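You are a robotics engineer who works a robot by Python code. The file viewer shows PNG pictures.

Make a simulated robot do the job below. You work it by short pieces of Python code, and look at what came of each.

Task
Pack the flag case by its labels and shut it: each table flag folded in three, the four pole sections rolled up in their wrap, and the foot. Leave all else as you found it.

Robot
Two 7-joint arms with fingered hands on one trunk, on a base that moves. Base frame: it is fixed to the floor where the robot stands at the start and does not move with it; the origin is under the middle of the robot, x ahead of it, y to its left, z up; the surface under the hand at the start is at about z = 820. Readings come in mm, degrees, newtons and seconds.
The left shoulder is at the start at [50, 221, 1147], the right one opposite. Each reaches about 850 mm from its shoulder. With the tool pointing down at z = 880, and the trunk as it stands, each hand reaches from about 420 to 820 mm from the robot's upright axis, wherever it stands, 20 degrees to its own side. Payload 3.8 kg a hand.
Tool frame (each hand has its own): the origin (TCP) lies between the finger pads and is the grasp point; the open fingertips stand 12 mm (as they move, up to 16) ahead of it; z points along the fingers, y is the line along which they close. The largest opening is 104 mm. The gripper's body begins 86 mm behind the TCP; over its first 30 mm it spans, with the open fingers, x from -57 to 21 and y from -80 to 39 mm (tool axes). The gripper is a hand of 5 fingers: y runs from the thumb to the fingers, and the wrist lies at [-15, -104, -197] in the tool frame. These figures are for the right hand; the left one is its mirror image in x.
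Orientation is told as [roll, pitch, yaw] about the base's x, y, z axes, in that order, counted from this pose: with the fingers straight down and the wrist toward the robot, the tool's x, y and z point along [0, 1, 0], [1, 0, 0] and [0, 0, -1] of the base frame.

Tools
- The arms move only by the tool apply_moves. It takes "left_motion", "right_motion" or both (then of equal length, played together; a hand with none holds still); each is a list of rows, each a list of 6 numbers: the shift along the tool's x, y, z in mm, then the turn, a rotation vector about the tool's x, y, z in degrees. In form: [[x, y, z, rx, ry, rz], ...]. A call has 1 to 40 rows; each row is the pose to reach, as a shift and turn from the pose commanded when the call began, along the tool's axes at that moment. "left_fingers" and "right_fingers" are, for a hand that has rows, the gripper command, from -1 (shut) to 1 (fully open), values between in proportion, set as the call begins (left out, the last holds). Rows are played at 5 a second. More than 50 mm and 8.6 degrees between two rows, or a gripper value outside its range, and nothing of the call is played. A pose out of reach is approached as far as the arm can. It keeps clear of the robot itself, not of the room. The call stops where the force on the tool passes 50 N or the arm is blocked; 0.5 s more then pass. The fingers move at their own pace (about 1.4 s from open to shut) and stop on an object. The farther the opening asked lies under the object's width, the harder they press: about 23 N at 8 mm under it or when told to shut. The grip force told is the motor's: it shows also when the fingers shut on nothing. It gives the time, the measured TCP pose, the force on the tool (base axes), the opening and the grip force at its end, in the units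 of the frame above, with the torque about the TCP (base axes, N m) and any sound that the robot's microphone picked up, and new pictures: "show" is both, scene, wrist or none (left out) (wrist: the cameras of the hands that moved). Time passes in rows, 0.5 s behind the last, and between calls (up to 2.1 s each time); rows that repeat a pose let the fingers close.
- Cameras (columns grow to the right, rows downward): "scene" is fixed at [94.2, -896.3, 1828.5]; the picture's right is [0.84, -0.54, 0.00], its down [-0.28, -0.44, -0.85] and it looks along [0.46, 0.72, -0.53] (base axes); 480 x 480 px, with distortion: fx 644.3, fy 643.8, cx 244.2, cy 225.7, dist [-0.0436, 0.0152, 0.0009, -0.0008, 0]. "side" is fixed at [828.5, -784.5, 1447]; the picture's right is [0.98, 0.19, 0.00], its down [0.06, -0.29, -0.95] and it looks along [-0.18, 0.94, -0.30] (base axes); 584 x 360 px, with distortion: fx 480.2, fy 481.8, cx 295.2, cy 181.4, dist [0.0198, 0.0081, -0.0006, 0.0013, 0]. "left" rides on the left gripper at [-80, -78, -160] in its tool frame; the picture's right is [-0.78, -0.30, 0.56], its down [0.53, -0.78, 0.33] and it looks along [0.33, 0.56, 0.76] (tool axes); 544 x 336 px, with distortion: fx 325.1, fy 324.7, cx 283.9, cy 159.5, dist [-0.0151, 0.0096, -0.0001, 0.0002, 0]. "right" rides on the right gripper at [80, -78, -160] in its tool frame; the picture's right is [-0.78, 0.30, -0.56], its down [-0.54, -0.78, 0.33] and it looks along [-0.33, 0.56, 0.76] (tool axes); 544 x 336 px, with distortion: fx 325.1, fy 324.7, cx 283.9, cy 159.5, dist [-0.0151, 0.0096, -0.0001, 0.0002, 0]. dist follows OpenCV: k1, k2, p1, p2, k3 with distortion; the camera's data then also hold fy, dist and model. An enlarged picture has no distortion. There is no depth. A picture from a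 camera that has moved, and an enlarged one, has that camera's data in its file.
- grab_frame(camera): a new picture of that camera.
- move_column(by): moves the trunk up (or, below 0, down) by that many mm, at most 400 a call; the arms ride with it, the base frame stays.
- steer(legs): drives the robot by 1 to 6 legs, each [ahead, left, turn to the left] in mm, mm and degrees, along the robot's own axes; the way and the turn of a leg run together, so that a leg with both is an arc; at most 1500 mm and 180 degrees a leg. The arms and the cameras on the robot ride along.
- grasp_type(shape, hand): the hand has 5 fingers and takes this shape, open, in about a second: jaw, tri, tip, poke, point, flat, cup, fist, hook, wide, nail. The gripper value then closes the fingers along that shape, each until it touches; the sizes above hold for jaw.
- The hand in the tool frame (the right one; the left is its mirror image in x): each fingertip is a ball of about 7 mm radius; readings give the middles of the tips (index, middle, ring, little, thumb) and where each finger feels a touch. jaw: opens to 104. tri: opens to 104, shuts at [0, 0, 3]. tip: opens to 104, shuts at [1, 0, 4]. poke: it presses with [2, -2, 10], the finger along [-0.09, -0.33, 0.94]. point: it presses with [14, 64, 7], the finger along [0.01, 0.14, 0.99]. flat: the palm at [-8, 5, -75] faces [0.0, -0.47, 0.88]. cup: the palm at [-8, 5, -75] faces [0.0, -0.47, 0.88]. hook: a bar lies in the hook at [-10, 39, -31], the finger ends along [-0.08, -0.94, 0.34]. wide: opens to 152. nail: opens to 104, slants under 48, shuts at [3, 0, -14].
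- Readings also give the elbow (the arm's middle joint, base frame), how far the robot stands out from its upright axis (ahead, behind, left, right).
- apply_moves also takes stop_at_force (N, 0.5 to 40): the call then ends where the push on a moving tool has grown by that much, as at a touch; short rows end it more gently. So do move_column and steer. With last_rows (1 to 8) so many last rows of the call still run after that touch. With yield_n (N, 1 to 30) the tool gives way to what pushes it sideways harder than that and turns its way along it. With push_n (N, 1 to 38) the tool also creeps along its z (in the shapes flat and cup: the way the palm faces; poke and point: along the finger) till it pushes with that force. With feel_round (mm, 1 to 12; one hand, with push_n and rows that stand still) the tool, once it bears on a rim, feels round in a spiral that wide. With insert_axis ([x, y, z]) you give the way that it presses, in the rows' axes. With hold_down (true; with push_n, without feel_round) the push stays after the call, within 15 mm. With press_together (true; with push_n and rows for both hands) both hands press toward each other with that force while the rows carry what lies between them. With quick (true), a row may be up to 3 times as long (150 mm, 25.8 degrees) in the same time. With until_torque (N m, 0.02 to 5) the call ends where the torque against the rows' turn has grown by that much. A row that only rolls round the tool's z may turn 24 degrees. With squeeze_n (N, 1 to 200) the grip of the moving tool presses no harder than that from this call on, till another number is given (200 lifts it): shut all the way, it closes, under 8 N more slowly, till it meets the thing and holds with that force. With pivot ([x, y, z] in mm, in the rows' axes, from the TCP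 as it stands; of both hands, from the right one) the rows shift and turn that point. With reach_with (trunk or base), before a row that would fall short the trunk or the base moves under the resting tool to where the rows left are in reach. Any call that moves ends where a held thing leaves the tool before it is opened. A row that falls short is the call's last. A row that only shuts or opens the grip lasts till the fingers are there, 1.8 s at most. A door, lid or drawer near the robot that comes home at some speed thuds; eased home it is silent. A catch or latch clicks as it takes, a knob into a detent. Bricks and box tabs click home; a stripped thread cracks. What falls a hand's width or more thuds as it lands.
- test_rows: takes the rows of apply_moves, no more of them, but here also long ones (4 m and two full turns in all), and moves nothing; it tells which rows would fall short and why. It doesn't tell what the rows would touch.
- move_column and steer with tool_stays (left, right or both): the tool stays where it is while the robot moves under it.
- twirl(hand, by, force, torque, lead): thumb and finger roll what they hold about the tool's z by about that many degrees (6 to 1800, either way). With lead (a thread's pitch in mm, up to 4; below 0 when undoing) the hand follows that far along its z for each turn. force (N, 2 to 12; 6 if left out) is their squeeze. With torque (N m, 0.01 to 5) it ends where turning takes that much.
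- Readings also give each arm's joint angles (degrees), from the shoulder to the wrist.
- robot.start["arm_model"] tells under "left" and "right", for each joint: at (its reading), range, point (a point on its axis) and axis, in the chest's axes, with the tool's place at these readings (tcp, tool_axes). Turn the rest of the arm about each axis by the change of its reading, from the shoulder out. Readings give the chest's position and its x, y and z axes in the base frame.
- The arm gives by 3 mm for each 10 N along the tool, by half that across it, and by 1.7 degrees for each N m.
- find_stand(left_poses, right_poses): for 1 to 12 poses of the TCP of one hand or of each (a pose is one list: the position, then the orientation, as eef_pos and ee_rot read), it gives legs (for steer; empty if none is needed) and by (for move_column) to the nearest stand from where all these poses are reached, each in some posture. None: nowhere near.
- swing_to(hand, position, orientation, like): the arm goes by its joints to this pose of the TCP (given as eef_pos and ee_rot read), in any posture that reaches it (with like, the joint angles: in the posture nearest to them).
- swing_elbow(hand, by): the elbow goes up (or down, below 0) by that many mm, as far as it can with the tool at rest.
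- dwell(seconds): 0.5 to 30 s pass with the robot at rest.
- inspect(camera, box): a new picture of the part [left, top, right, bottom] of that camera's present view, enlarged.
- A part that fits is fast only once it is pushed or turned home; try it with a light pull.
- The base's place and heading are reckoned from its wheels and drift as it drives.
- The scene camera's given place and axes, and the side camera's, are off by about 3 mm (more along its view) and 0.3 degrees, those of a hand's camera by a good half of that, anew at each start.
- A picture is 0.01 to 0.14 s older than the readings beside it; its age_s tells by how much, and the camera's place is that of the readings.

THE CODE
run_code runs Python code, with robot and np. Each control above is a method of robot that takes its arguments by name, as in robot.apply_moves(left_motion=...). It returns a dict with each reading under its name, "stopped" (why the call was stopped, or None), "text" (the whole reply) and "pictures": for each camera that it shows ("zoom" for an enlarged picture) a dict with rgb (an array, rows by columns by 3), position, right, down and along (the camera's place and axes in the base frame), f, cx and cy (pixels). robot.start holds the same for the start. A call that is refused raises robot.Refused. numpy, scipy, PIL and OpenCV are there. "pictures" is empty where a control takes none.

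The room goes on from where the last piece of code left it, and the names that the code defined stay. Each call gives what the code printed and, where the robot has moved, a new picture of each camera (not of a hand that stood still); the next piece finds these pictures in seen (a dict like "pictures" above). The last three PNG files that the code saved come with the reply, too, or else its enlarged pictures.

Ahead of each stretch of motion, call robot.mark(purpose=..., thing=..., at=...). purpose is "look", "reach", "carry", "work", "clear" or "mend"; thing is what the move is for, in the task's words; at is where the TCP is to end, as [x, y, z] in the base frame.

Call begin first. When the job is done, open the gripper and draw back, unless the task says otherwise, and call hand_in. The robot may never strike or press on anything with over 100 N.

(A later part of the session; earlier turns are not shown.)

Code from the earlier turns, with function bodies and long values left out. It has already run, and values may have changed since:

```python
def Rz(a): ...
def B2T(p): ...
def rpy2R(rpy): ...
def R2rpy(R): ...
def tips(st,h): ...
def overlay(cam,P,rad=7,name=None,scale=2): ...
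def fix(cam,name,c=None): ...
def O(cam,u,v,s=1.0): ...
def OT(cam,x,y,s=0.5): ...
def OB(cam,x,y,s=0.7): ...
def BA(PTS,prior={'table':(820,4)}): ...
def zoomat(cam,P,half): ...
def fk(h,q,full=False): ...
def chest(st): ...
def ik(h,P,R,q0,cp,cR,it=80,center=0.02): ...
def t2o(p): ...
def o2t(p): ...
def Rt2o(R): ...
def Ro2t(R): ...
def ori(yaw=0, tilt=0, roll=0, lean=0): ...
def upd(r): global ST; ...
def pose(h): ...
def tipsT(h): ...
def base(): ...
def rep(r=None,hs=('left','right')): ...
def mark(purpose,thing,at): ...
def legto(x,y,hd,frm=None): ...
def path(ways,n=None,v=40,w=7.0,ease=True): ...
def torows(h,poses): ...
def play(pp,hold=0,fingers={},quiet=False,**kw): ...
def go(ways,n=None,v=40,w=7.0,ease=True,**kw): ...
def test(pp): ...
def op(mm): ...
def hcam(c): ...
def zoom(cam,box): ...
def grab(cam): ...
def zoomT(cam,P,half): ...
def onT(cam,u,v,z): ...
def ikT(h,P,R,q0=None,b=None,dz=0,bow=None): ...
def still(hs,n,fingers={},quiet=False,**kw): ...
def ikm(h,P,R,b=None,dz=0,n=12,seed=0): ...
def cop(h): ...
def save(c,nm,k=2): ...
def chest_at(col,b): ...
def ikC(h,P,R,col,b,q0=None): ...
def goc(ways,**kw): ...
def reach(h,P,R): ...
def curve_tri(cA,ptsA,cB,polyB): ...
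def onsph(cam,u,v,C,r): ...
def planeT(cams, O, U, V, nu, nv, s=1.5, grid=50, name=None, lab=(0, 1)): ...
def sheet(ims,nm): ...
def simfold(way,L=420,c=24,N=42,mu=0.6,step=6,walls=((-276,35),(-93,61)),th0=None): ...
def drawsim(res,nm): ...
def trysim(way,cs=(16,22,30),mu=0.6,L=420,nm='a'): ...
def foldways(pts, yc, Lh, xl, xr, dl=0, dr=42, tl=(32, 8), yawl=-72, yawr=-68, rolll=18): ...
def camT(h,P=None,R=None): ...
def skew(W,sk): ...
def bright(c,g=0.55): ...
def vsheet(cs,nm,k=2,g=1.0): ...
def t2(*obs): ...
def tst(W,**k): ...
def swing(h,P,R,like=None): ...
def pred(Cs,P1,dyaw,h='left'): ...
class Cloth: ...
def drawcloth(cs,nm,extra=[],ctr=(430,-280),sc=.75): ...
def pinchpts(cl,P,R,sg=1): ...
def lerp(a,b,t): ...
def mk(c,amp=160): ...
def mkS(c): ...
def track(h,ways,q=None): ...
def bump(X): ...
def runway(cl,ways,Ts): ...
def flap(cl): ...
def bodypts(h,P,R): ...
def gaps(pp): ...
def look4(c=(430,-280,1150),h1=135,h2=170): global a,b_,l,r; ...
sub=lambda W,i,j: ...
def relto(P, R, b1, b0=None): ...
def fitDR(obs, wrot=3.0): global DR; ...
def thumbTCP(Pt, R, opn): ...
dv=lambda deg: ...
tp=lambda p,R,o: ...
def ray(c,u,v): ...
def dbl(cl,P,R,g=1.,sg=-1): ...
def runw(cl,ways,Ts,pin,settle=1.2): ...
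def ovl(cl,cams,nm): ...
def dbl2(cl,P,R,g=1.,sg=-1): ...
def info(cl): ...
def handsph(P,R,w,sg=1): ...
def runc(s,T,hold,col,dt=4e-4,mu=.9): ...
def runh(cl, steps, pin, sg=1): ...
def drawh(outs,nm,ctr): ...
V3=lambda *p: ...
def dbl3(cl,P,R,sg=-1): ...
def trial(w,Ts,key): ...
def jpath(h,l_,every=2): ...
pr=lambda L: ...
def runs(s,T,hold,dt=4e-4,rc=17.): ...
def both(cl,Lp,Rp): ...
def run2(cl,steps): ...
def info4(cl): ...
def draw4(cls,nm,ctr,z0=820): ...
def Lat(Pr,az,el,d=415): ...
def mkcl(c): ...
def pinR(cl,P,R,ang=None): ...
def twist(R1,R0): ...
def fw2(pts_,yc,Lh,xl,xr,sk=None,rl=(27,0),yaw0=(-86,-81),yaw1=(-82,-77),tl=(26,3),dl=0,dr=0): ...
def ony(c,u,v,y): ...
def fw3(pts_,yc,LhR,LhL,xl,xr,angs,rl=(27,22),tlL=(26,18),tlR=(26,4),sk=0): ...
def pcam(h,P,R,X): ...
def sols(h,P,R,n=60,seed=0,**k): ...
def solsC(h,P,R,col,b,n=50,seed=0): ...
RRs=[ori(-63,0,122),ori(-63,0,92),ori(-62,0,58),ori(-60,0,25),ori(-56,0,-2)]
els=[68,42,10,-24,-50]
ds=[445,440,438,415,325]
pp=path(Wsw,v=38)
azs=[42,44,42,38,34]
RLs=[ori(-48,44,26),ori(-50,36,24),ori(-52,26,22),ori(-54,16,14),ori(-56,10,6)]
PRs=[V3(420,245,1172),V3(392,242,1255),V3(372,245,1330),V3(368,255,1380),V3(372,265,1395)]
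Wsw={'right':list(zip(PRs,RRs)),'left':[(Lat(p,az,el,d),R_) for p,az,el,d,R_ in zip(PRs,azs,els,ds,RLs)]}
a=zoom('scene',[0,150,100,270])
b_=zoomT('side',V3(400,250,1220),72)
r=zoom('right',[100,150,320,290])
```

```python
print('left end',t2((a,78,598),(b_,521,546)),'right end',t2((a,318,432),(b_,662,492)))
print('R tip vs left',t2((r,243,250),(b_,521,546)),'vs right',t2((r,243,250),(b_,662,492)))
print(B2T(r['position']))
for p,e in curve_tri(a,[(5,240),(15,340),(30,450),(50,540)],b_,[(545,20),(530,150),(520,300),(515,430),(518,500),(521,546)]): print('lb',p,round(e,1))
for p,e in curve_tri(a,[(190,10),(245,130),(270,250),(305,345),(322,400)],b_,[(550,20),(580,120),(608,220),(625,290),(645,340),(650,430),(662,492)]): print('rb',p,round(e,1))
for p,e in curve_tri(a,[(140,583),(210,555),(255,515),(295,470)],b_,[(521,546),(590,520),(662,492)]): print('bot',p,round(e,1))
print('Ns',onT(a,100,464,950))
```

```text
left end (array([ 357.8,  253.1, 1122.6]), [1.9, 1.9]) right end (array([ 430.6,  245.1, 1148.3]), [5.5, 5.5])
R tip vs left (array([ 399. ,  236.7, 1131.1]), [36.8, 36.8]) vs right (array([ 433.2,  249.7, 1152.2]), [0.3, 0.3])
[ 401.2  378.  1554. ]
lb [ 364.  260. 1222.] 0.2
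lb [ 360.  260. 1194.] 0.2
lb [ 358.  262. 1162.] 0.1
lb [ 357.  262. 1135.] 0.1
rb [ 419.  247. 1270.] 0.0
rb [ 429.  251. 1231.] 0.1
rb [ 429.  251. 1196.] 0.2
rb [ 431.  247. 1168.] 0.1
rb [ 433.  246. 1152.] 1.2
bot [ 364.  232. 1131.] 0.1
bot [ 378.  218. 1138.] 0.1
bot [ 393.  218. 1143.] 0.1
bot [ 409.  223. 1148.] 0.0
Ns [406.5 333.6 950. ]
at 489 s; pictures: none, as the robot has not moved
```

```python
PL,RL=pose('left');PR,RR=pose('right')
mark('clear','teal flag',(555,400,1170))
r_=go({'left':[(PL+[6,12,18],RL)]},n=4,ease=False,fingers={'left':op(40)},quiet=True)
mark('reach','teal flag',(460,245,1180))
W={'left':[(V3(535,430,1190),ori(-25,5,-30)),(V3(462,375,1205),ori(8,0,-70))],'right':[(V3(398,232,1398),ori(-28,0,-15)),(V3(420,200,1398),ori(0,0,-28))]}
print(gaps(path(W)))
r_=goc(W,v=30,w=6.5)
```

```text
[157, 163, 172, 177, 171, 167, 165, 166, 169, 171, 172, 173, 173, 173, 172, 171]
  | left joints allow a turn about the tool's z of: [360.0, -90.0]
  | right joints allow a turn about the tool's z of: [80.0, -10.0]
left P [ 462.4  375.4 1205.6] rpy [-70.2  -0.4   8.2] F [-0.8, 0.3, 0.7] w 40.1 g 0.1 q [44, 41, -38, 124, 11, -68, 126]
right P [ 419.5  199.2 1398.9] rpy [-27.9  -0.3   0.3] F [-0.2, -0.5, -0.1] w 0.0 g 11.7 q [117, 7, -69, 44, 66, -86, -10]
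base [-56.4 626.6 -35.5] chest [ -71.2  638.7 1264.6] bow 2.3 t 494.8
at 495 s; pictures: scene, right, left, side
```

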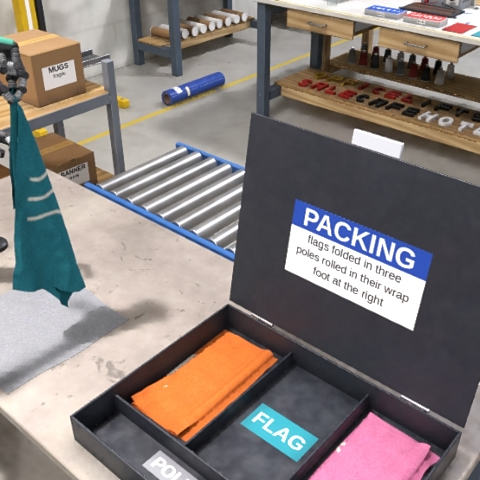

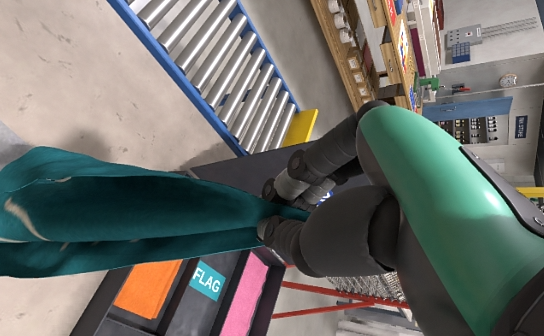

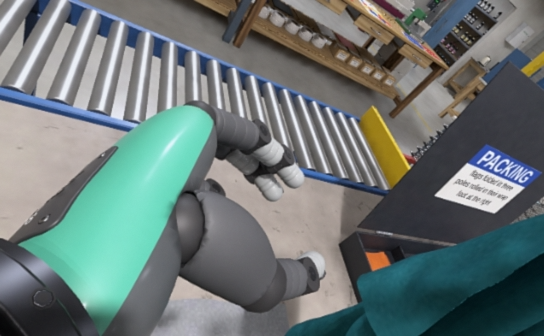

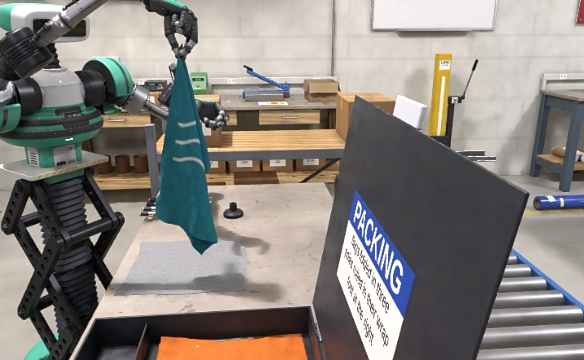

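```python
a=zoom('scene',[0,120,130,260]);save(bright(a,.6),'a')
b_=zoomT('side',V3(430,220,1200),80);save(bright(b_,.6),'b')
l=grab('left'); r=grab('right'); vsheet([l,r],'c',g=.6)
```

```text
at 496 s; pictures: a.png, b.png, c.png
```

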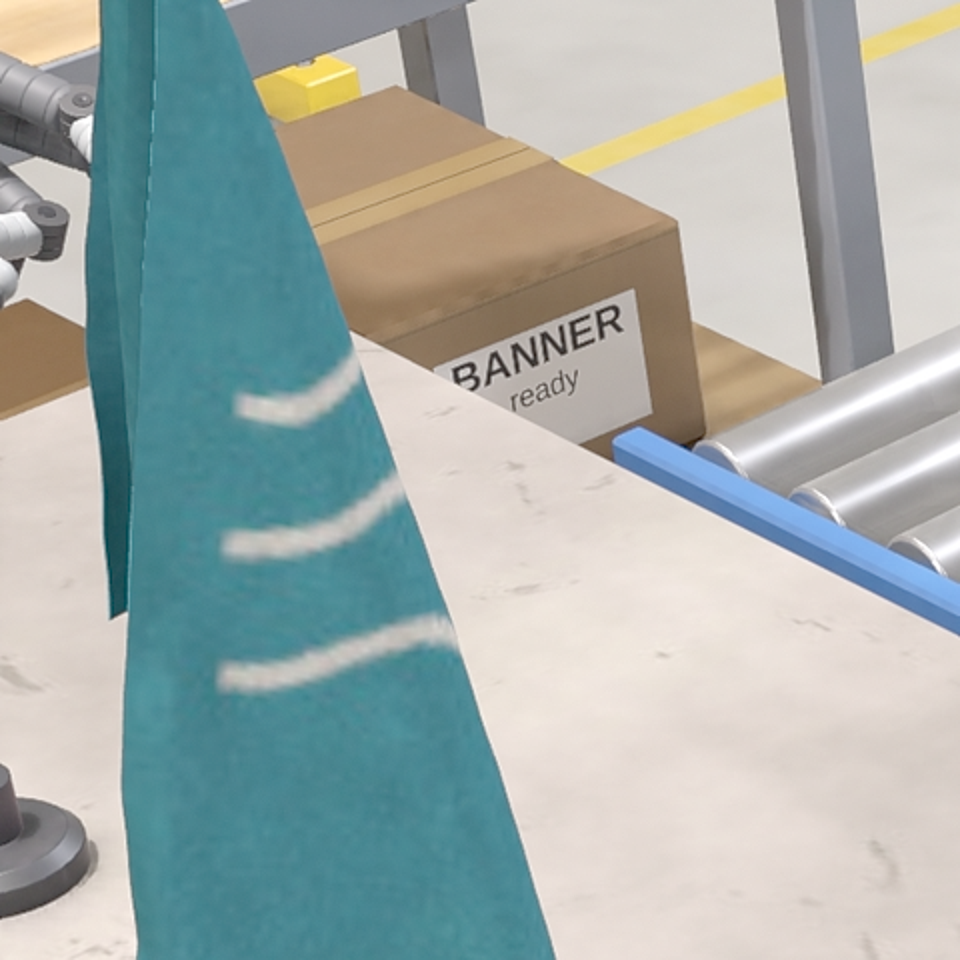

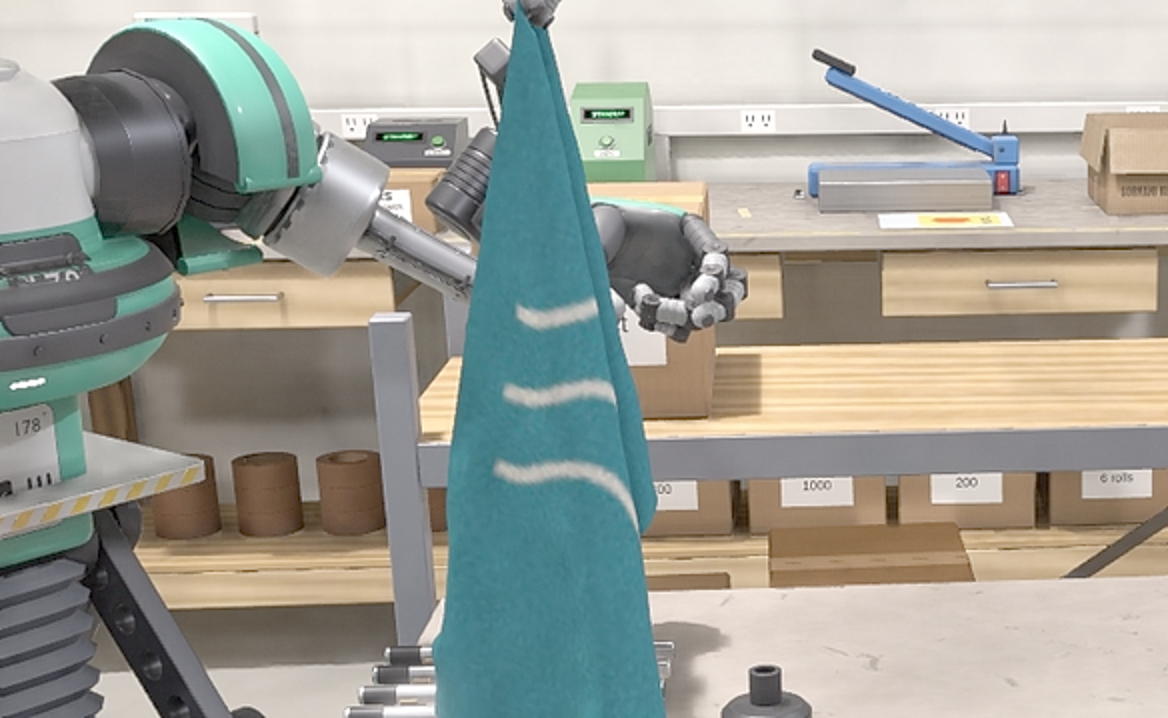

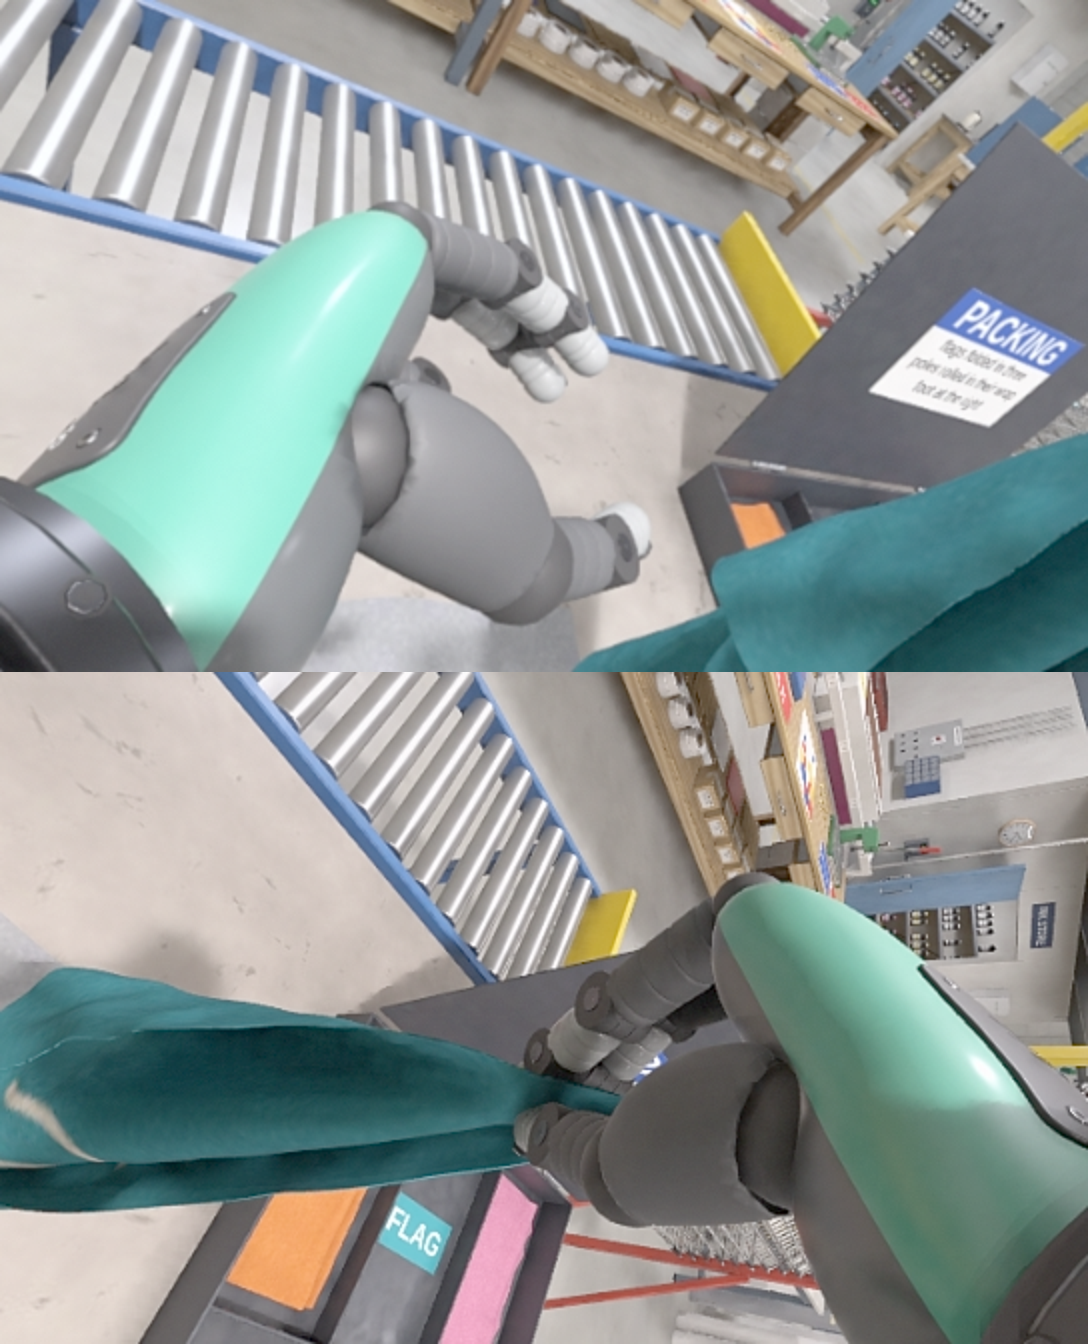

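```python
a=zoom('scene',[0,140,80,230]);save(bright(a,.5),'a')
r=zoom('right',[0,130,220,280]);save(bright(r,.45),'b')
l=zoom('left',[300,190,544,336]);save(bright(l,.5),'c')
```

```text
at 496 s; pictures: a.png, b.png, c.png
```

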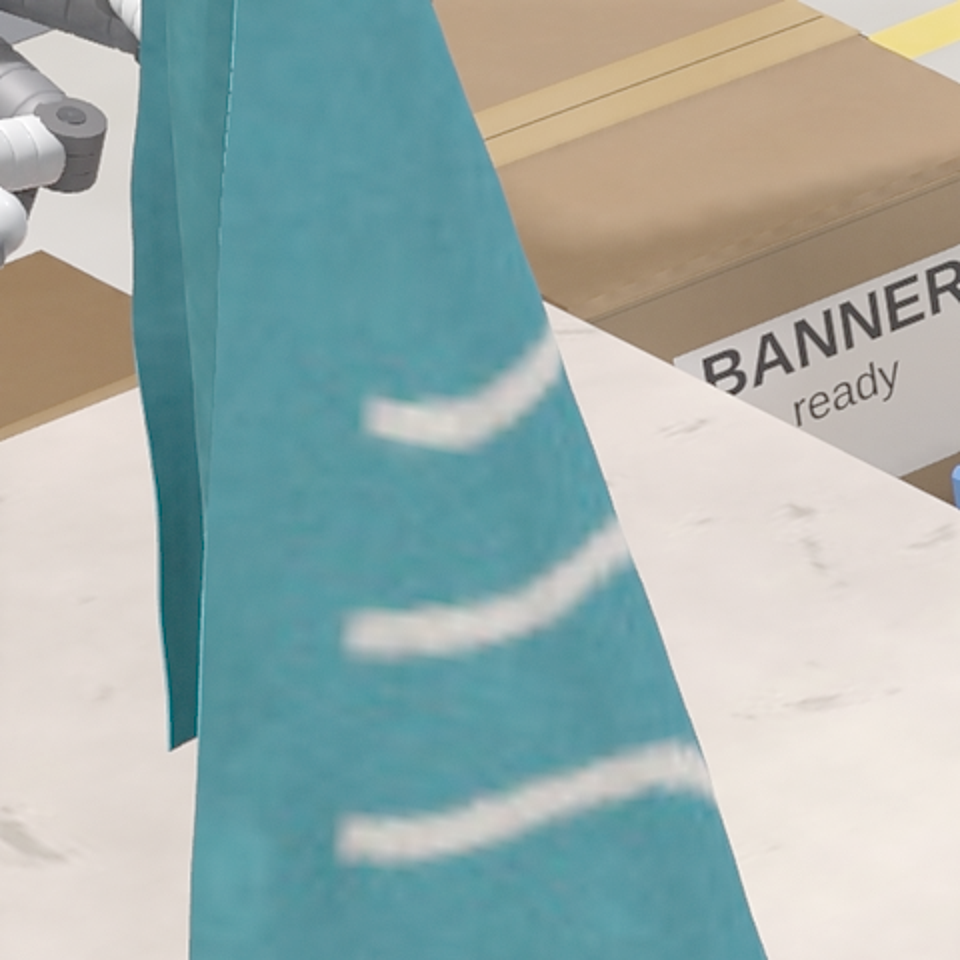

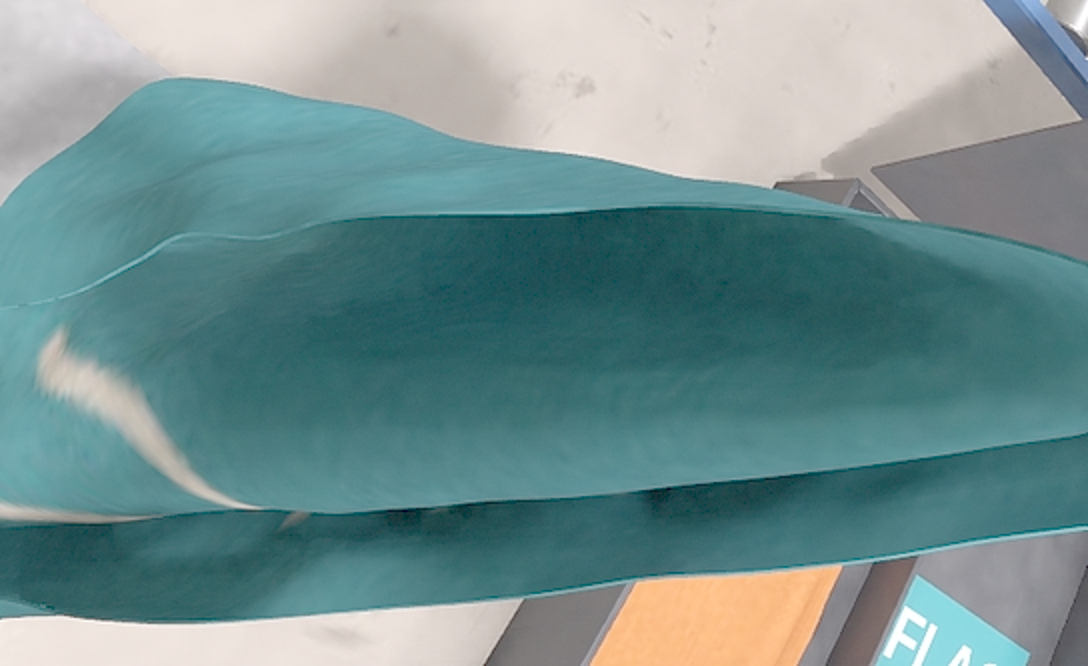

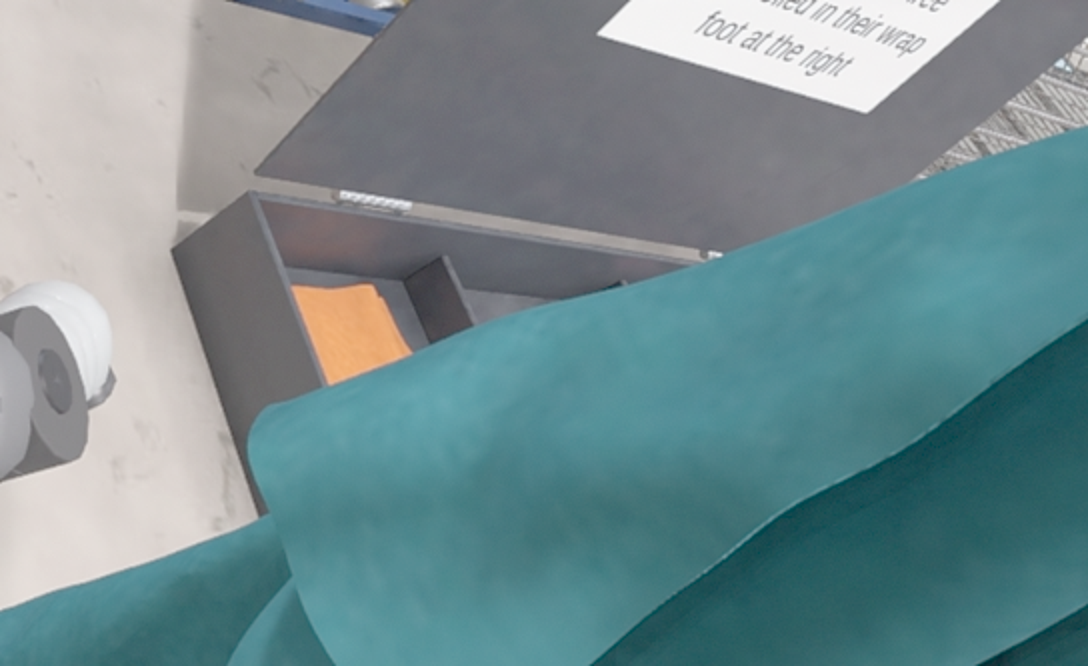

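```python
se=[(141,0),(133,170),(135,330),(155,480),(162,620),(170,750)]
for p,e in curve_tri(r,[(900,220),(700,208),(520,213),(350,220),(260,238),(180,238),(120,268),(60,298),(2,306)],a,se): print('R',p,round(e,1))
for p,e in curve_tri(l,[(1086,322),(990,388),(890,455),(770,520),(680,595),(592,664)],a,se): print('L',p,round(e,1))
for p,e in curve_tri(l,[(1086,322),(890,455),(770,520),(680,595),(592,664)],r,[(1088,262),(900,220),(700,208),(520,213),(350,220),(260,238),(180,238),(120,268),(60,298),(2,306)]): print('LR',p,round(e,1))
for y in (215,230,245): print('corner',ony(a,170,750,y).round(),ony(a,196,737,y+8).round())
b_=zoomT('side',V3(430,220,1200),80)
print('fold bottom',t2((l,255,425),(b_,655,515)),t2((r,170,78),(b_,655,515)))
for p,e in curve_tri(r,[(1000,445),(800,473),(600,495),(400,510),(250,510),(100,520),(2,525)],a,[(165,0),(175,170),(190,350),(205,520)]): print('ridge',p,round(e,1))
for p,e in curve_tri(r,[(1000,540),(800,565),(600,585),(400,608),(200,622),(2,612)],a,[(237,0),(222,200),(212,430),(200,680),(190,950)]): print('long',p,round(e,1))
print(B2T(r['position']),B2T(l['position']))
```

```text
R [ 419.  221. 1322.] 23.6
R [ 418.  237. 1307.] 12.1
R [ 415.  250. 1297.] 1.9
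R [ 411.  257. 1270.] 0.1
R [ 407.  258. 1250.] 0.0
R [ 405.  261. 1232.] 0.1
R [ 401.  258. 1211.] 0.1
R [ 397.  255. 1187.] 0.0
R [ 394.  256. 1169.] 0.0
L [ 413.  258. 1275.] 0.0
L [ 410.  259. 1261.] 0.1
L [ 407.  261. 1246.] 0.0
L [ 405.  264. 1228.] 0.1
L [ 402.  260. 1208.] 0.1
L [ 398.  258. 1188.] 0.1
LR [ 414.  253. 1274.] 0.1
LR [ 408.  256. 1244.] 0.0
LR [ 406.  259. 1225.] 0.0
LR [ 402.  257. 1206.] 0.0
LR [ 399.  254. 1185.] 0.0
corner [ 370.  215. 1165.] [ 379.  223. 1161.]
corner [ 377.  230. 1156.] [ 387.  238. 1152.]
corner [ 384.  245. 1147.] [ 394.  253. 1143.]
fold bottom (array([ 466.1,  225.3, 1110.4]), [2.2, 2.2]) (array([ 462.5,  246. , 1104.1]), [0.5, 0.5])
ridge [ 403.  187. 1333.] 18.4
ridge [ 398.  201. 1319.] 5.1
ridge [ 393.  207. 1289.] 0.0
ridge [ 385.  207. 1237.] 0.0
ridge [ 382.  214. 1209.] 3.7
ridge [ 379.  226. 1202.] 12.2
ridge [ 377.  234. 1198.] 17.2
long [ 400.  171. 1331.] 9.8
long [ 395.  183. 1311.] 0.1
long [ 385.  186. 1270.] 0.1
long [ 374.  188. 1223.] 0.1
long [ 362.  192. 1170.] 0.1
long [ 356.  206. 1128.] 3.9
[ 341.9  345.5 1502. ] [ 365.4  485.8 1334.7]
at 496 s; pictures: 882_zoom.png
```

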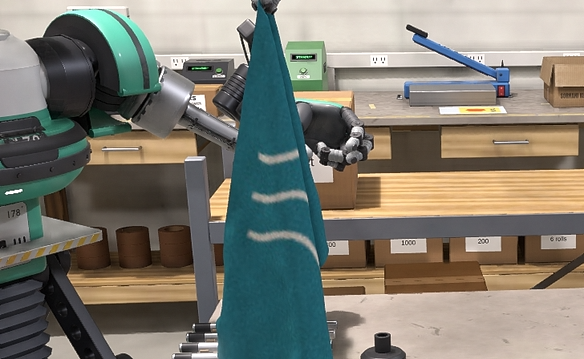

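```python
PR,RR=pose('right')
PRn=V3(392,228,1392);M=Rz(np.radians(-35))
Cn=PRn+M@(V3(388,254,1143)-PR);Gn=PRn+M@(V3(415,258,1162)-PR);print(Cn,Gn)
RLg=ori(55,0,-64);Ppre=Gn-85*RLg[:,2]*[1,1,0]/np.linalg.norm(RLg[:2,2])+[0,0,25];print(Ppre)
W={'left':[(V3(400,372,1195),ori(32,0,-68)),(Ppre,RLg)],'right':[((PR+PRn)/2,ori(-18,0,-27)),(PRn,ori(-35,0,-25))]}
print(tst(W),track('left',W['left']),track('right',W['right']),gaps(path(W)),pcam('left',Ppre,RLg,np.array([Cn,Gn])))
W2={'left':W['left']+[(Gn,RLg)],'right':W['right']+W['right'][-1:]};print(tst(W2),track('left',W2['left']))
```

```text
[ 397.7  291.  1136.1] [ 422.1  278.7 1155.1]
[ 352.5  327.5 1180.1]
every row is in reach ([33, -22, -44, 98, -68, -108, 123], 0, array([ 139.,  604., 1046.])) ([126, -3, -89, 35, 70, -98, 22], 0, array([  56.,  332., 1423.])) [168, 157, 153, 157, 166, 179, 189, 178, 173] ([[328, 250], [366, 231]], array([ 219.,  326., 1322.]))
every row is in reach ([45, -18, -41, 80, -55, -103, 134], 0, array([ 188.,  591., 1078.]))
at 496 s; pictures: scene, side
```

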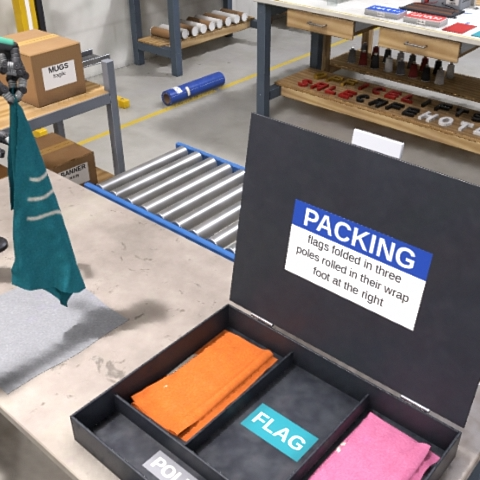

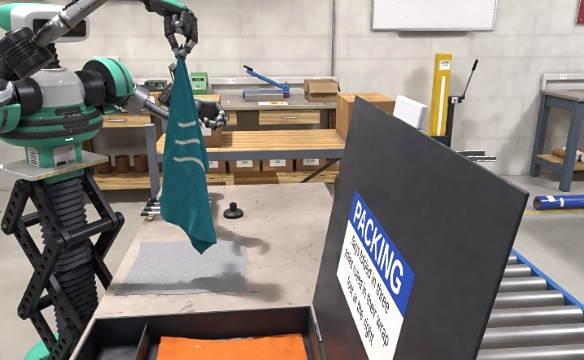

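```python
PRn=V3(398,222,1390);M=Rz(np.radians(-40))
Cn=PRn+M@(V3(388,254,1143)-PR);Gn=PRn+M@(V3(415,258,1162)-PR);print(Cn,Gn)
RLg=ori(48,0,-64);Ppre=Gn-85*RLg[:,2]*[1,1,0]/np.linalg.norm(RLg[:2,2])+[0,0,25];print(Ppre)
W={'left':[(V3(410,368,1195),ori(29,0,-68)),(Ppre,RLg)],'right':[((PR+PRn)/2,ori(-20,0,-26)),(PRn,ori(-40,0,-22))]}
mark('reach','teal flag',Gn)
r_=goc(W,v=25,w=5.5)
```

```text
[ 409.1  284.2 1134.1] [ 432.4  269.9 1153.1]
[ 369.2  326.8 1178.1]
  | left joints allow a turn about the tool's z of: [200.0, -10.0]
  | right joints allow a turn about the tool's z of: [10.0, -20.0]
left P [ 368.8  326.1 1176.4] rpy [-63.8  -0.3  48.1] F [1.1, -0.2, -0.2] w 40.1 g 0.0 q [45, -6, -52, 104, -44, -115, 129]
right P [ 397.6  222.1 1389.2] rpy [-22.3   0.  -40.3] F [0.7, 0.6, -0.4] w 0.0 g 12.1 q [124, -10, -83, 21, 62, -98, 20]
base [-56.4 626.6 -35.5] chest [ -71.2  638.5 1264.9] bow 2.3 t 499.0
at 499 s; pictures: scene, right, left, side
```

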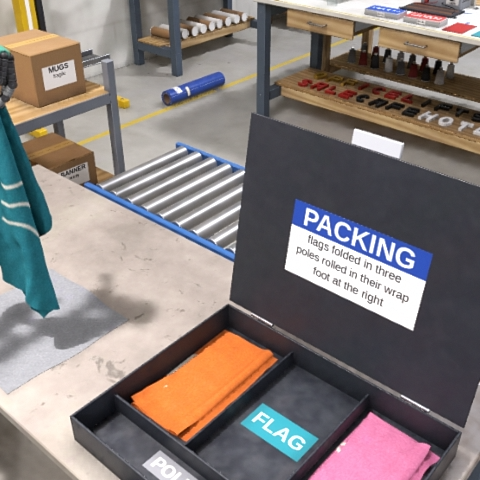

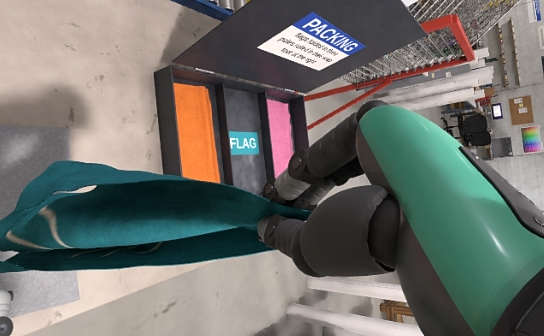

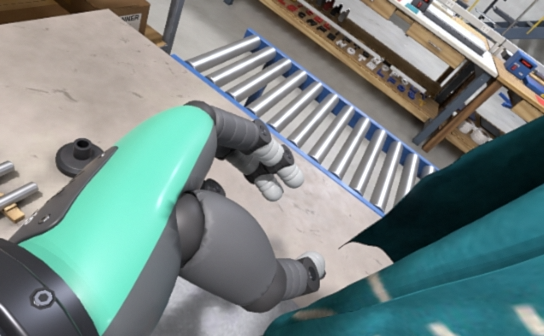

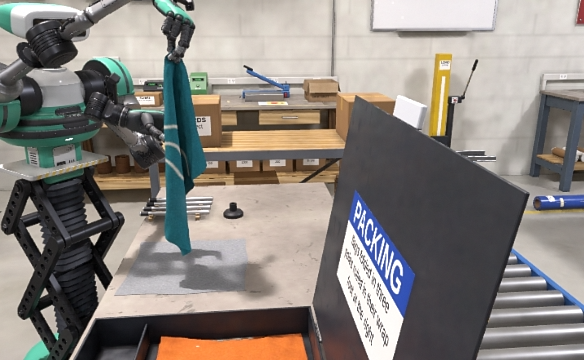

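```python
a=zoom('scene',[0,130,90,230]);save(bright(a,.5),'a')
b_=zoomT('side',V3(410,260,1190),50);save(bright(b_,.6),'b')
l=grab('left'); r=grab('right'); vsheet([l,r],'c',g=.55)
```

```text
at 501 s; pictures: a.png, b.png, c.png
```

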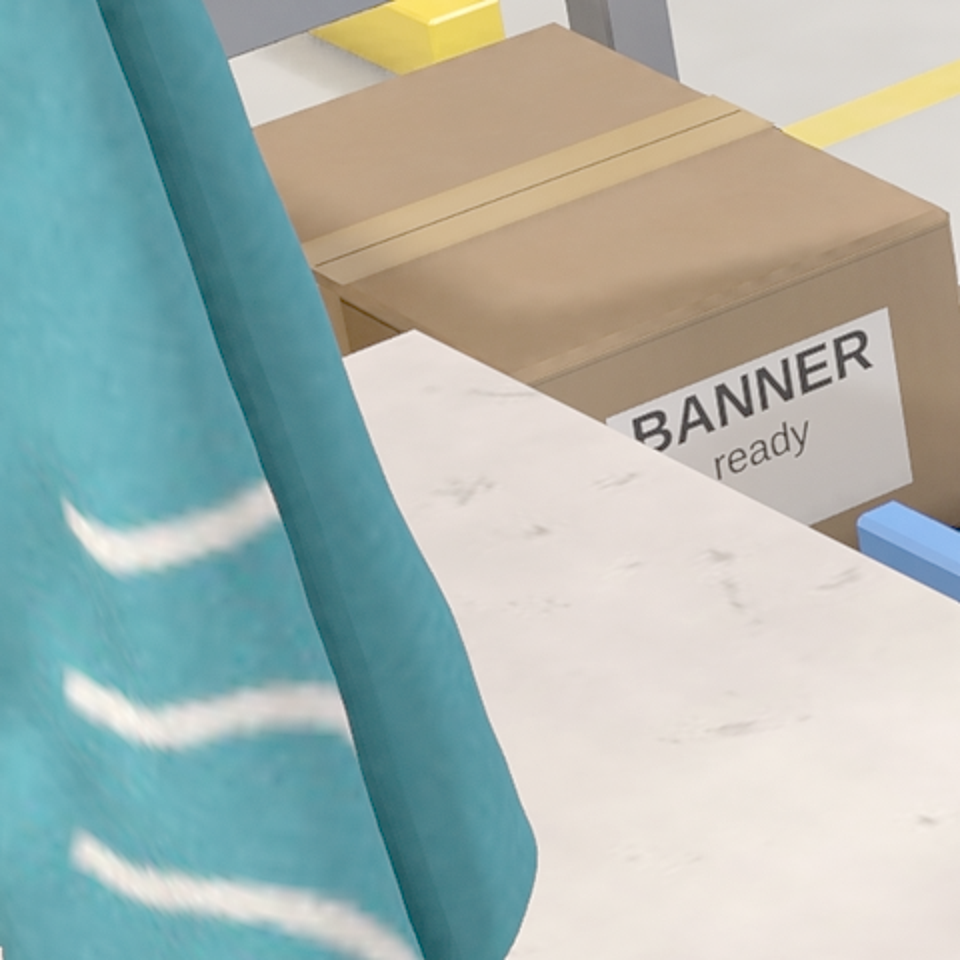

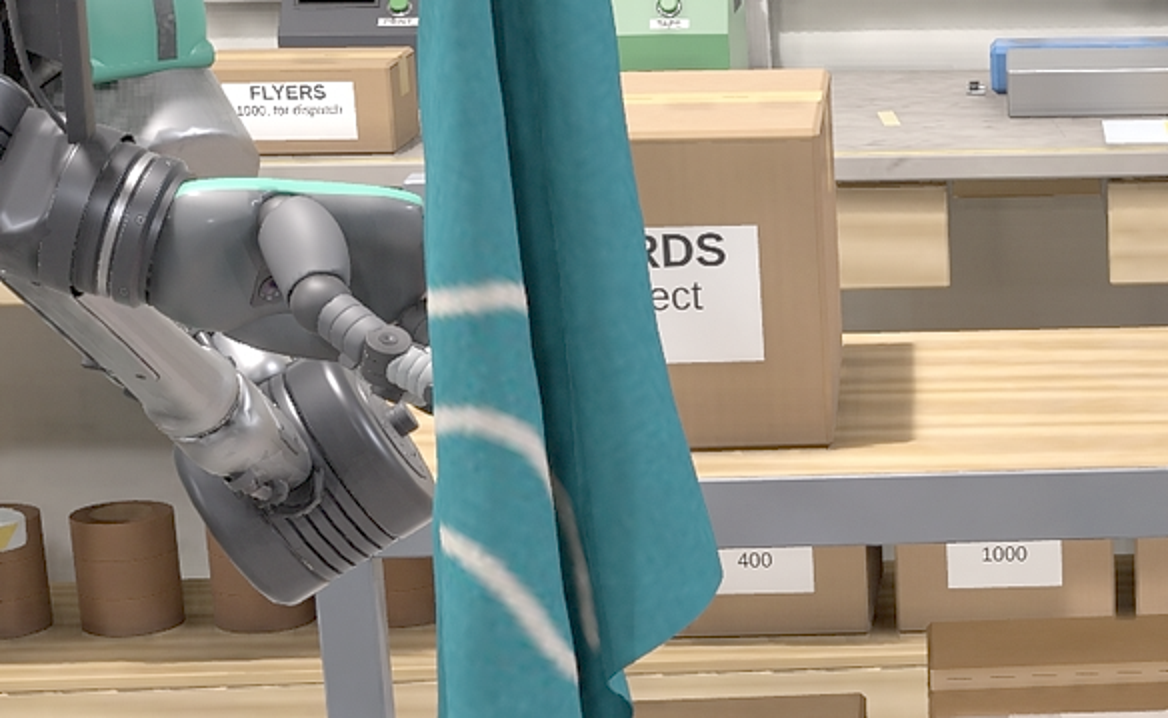

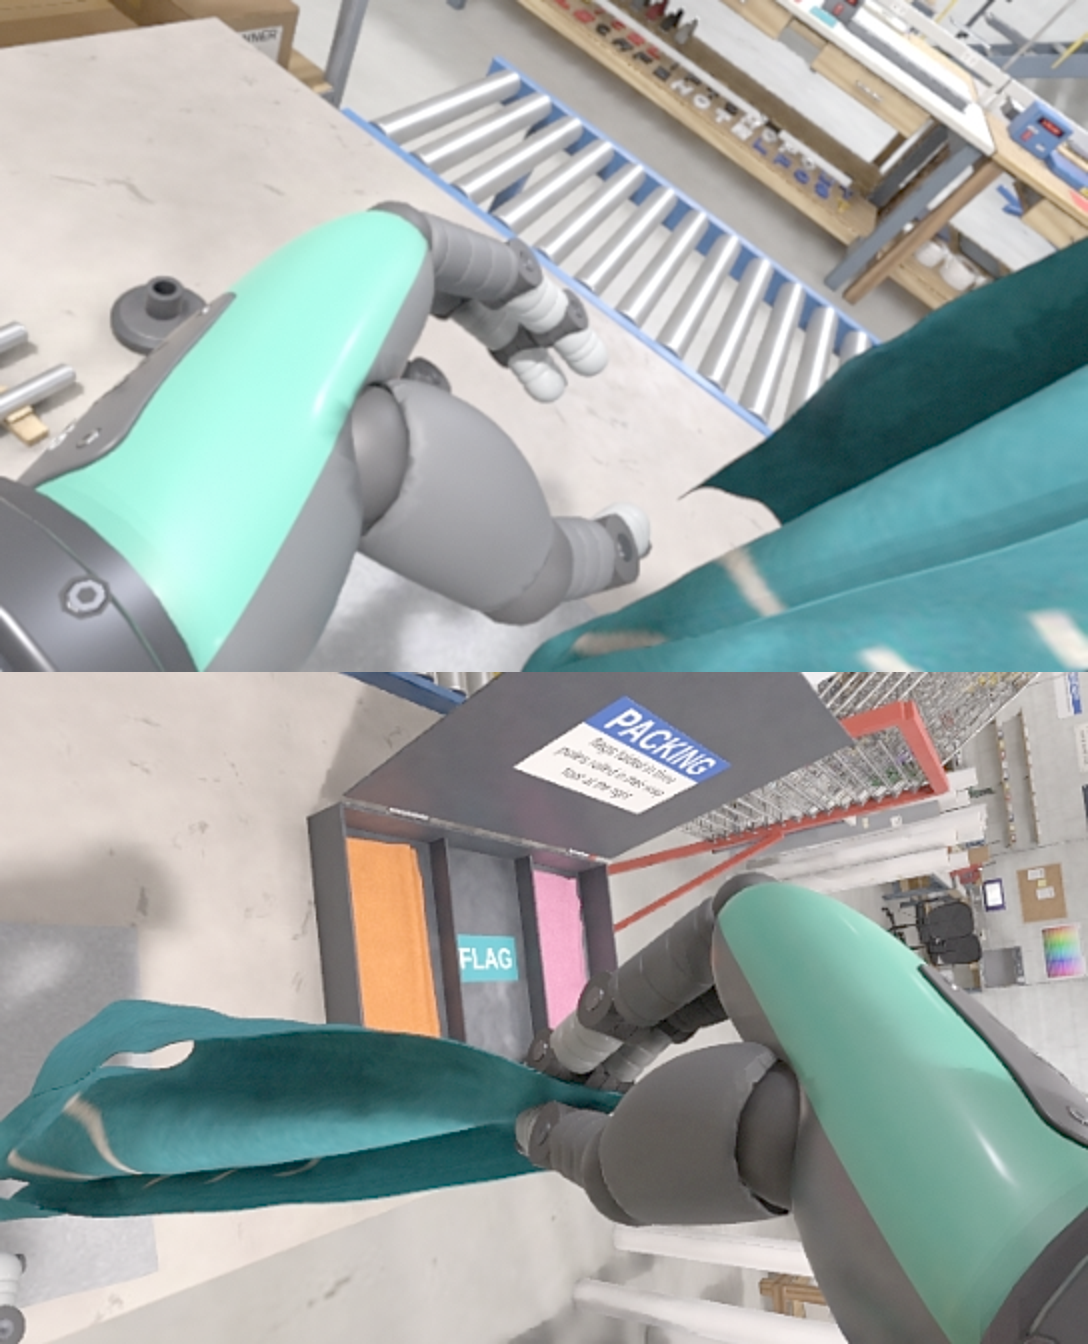

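```python
r=zoom('right',[0,150,190,275]);save(bright(r,.45),'b')
l=zoom('left',[310,150,544,310]);save(bright(l,.45),'c')
```

```text
at 501 s; pictures: b.png, c.png
```

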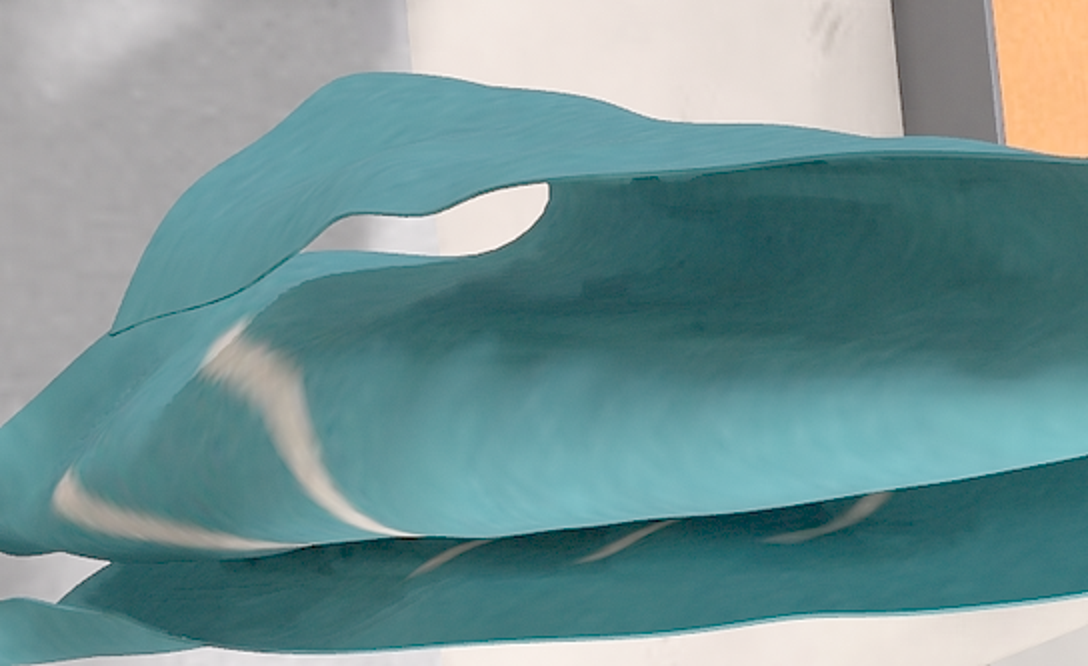

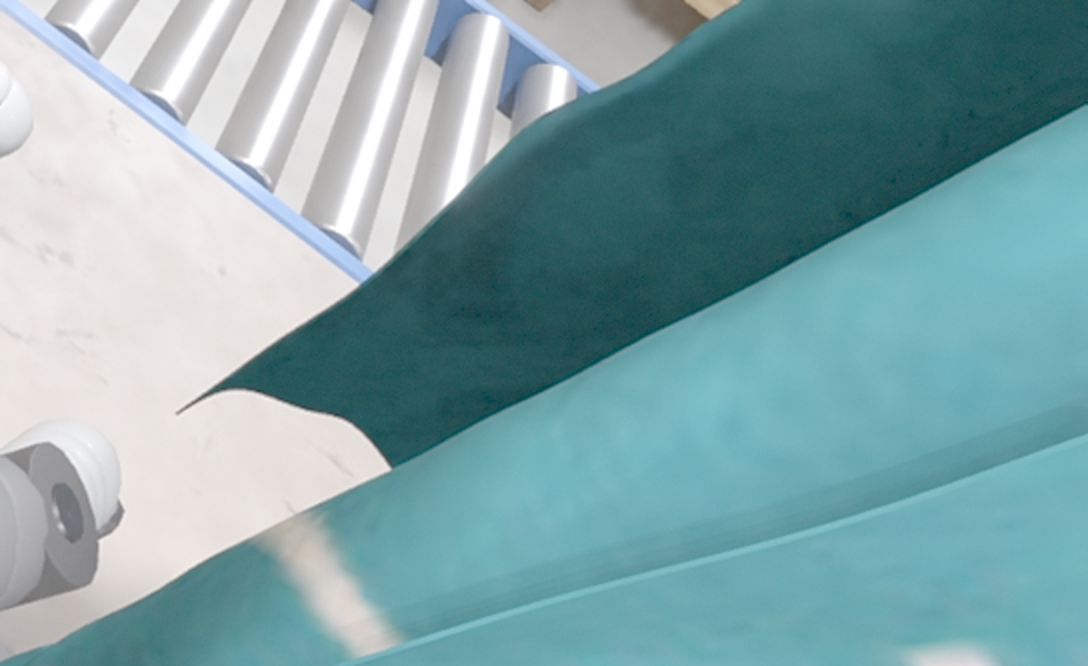

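```python
print('corner',t2((l,177,413),(r,110,335)))
eR=[(110,335),(170,313),(240,292),(300,250),(345,216),(420,215),(500,188),(560,179),(700,175),(850,157),(1086,162)]
for p,e in curve_tri(l,[(230,375),(300,325),(370,277),(450,200),(530,125),(630,77),(735,2)],r,eR): print('short',p,round(e,1))
for p,e in curve_tri(r,[(130,275),(160,225),(200,178),(260,140),(330,82)],l,[(177,413),(215,393),(245,389),(300,408),(345,420),(375,445),(392,470)]): print('long',p,round(e,1))
for p,e in curve_tri(l,[(260,538),(400,465),(600,365),(800,260),(1000,152)],r,[(50,520),(130,555),(300,548),(420,538),(600,528),(800,503),(1086,457)]): print('ridge',p,round(e,1))
print('stripe',t2((l,400,640),(r,415,535)),t2((l,290,525),(r,300,440)))
print(B2T(r['position']),B2T(l['position']))
```

```text
corner (array([ 413.9,  278.2, 1134.7]), [0.6, 0.6])
short [ 416.  276. 1149.] 0.0
short [ 418.  274. 1166.] 0.0
short [ 421.  272. 1182.] 0.0
short [ 425.  272. 1201.] 0.0
short [ 430.  272. 1218.] 0.0
short [ 429.  269. 1234.] 0.0
short [ 431.  267. 1252.] 0.0
long [ 424.  274. 1128.] 0.0
long [ 432.  269. 1128.] 0.0
long [ 440.  262. 1127.] 0.1
long [ 446.  252. 1125.] 0.1
long [ 457.  239. 1121.] 0.1
ridge [ 377.  268. 1163.] 0.1
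ridge [ 379.  265. 1191.] 0.1
ridge [ 381.  260. 1223.] 0.1
ridge [ 382.  257. 1250.] 0.1
ridge [ 384.  255. 1272.] 0.1
stripe (array([ 373.7,  246.3, 1168. ]), [1.4, 1.4]) (array([ 392.4,  258.7, 1153. ]), [0.1, 0.1])
[ 427.3  374.8 1506.4] [ 235.7  339.8 1318.8]
at 501 s; pictures: none, as the robot has not moved
```

```python
RLg=ori(37,0,-64);th=lambda p,R=RLg:V3(*p)+25*R[:,1]-3.3*R[:,2]
W={'left':[(th((385,287,1165),ori(42,0,-64)),ori(42,0,-64)),(th((411,263,1154)),RLg),(th((427,253,1150.5)),RLg)]}
print([p.round() for p,_ in W['left']])
r_=goc(W,v=14,w=4,hold=1,fingers={'left':op(36)})
print(tipsT('left').round(1))
r=zoom('right',[0,130,220,300]);save(bright(r,.45),'b')
l=zoom('left',[220,130,460,300]);save(bright(l,.45),'c')
```

```text
[array([ 402.,  306., 1166.]), array([ 429.,  280., 1155.]), array([ 445.,  270., 1152.])]
  | left joints allow a turn about the tool's z of: [360.0, -60.0]
left P [ 443.7  270.3 1152.6] rpy [-64.2   0.2  37.2] F [-0.8, 0.3, 0.0] w 36.0 g 0.1 q [48, 0, -48, 93, -30, -94, 132]
base [-56.5 626.5 -35.5] chest [ -71.2  638.3 1264.2] bow 2.3 t 503.7
[[ 467.8  278.8 1158.3]
 [ 463.   285.4 1142.5]
 [ 401.2  314.5 1154.2]
 [ 394.4  322.1 1147.1]
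 [ 424.4  252.1 1151.1]]
at 504 s; pictures: scene, left, side, b.png, c.png
```

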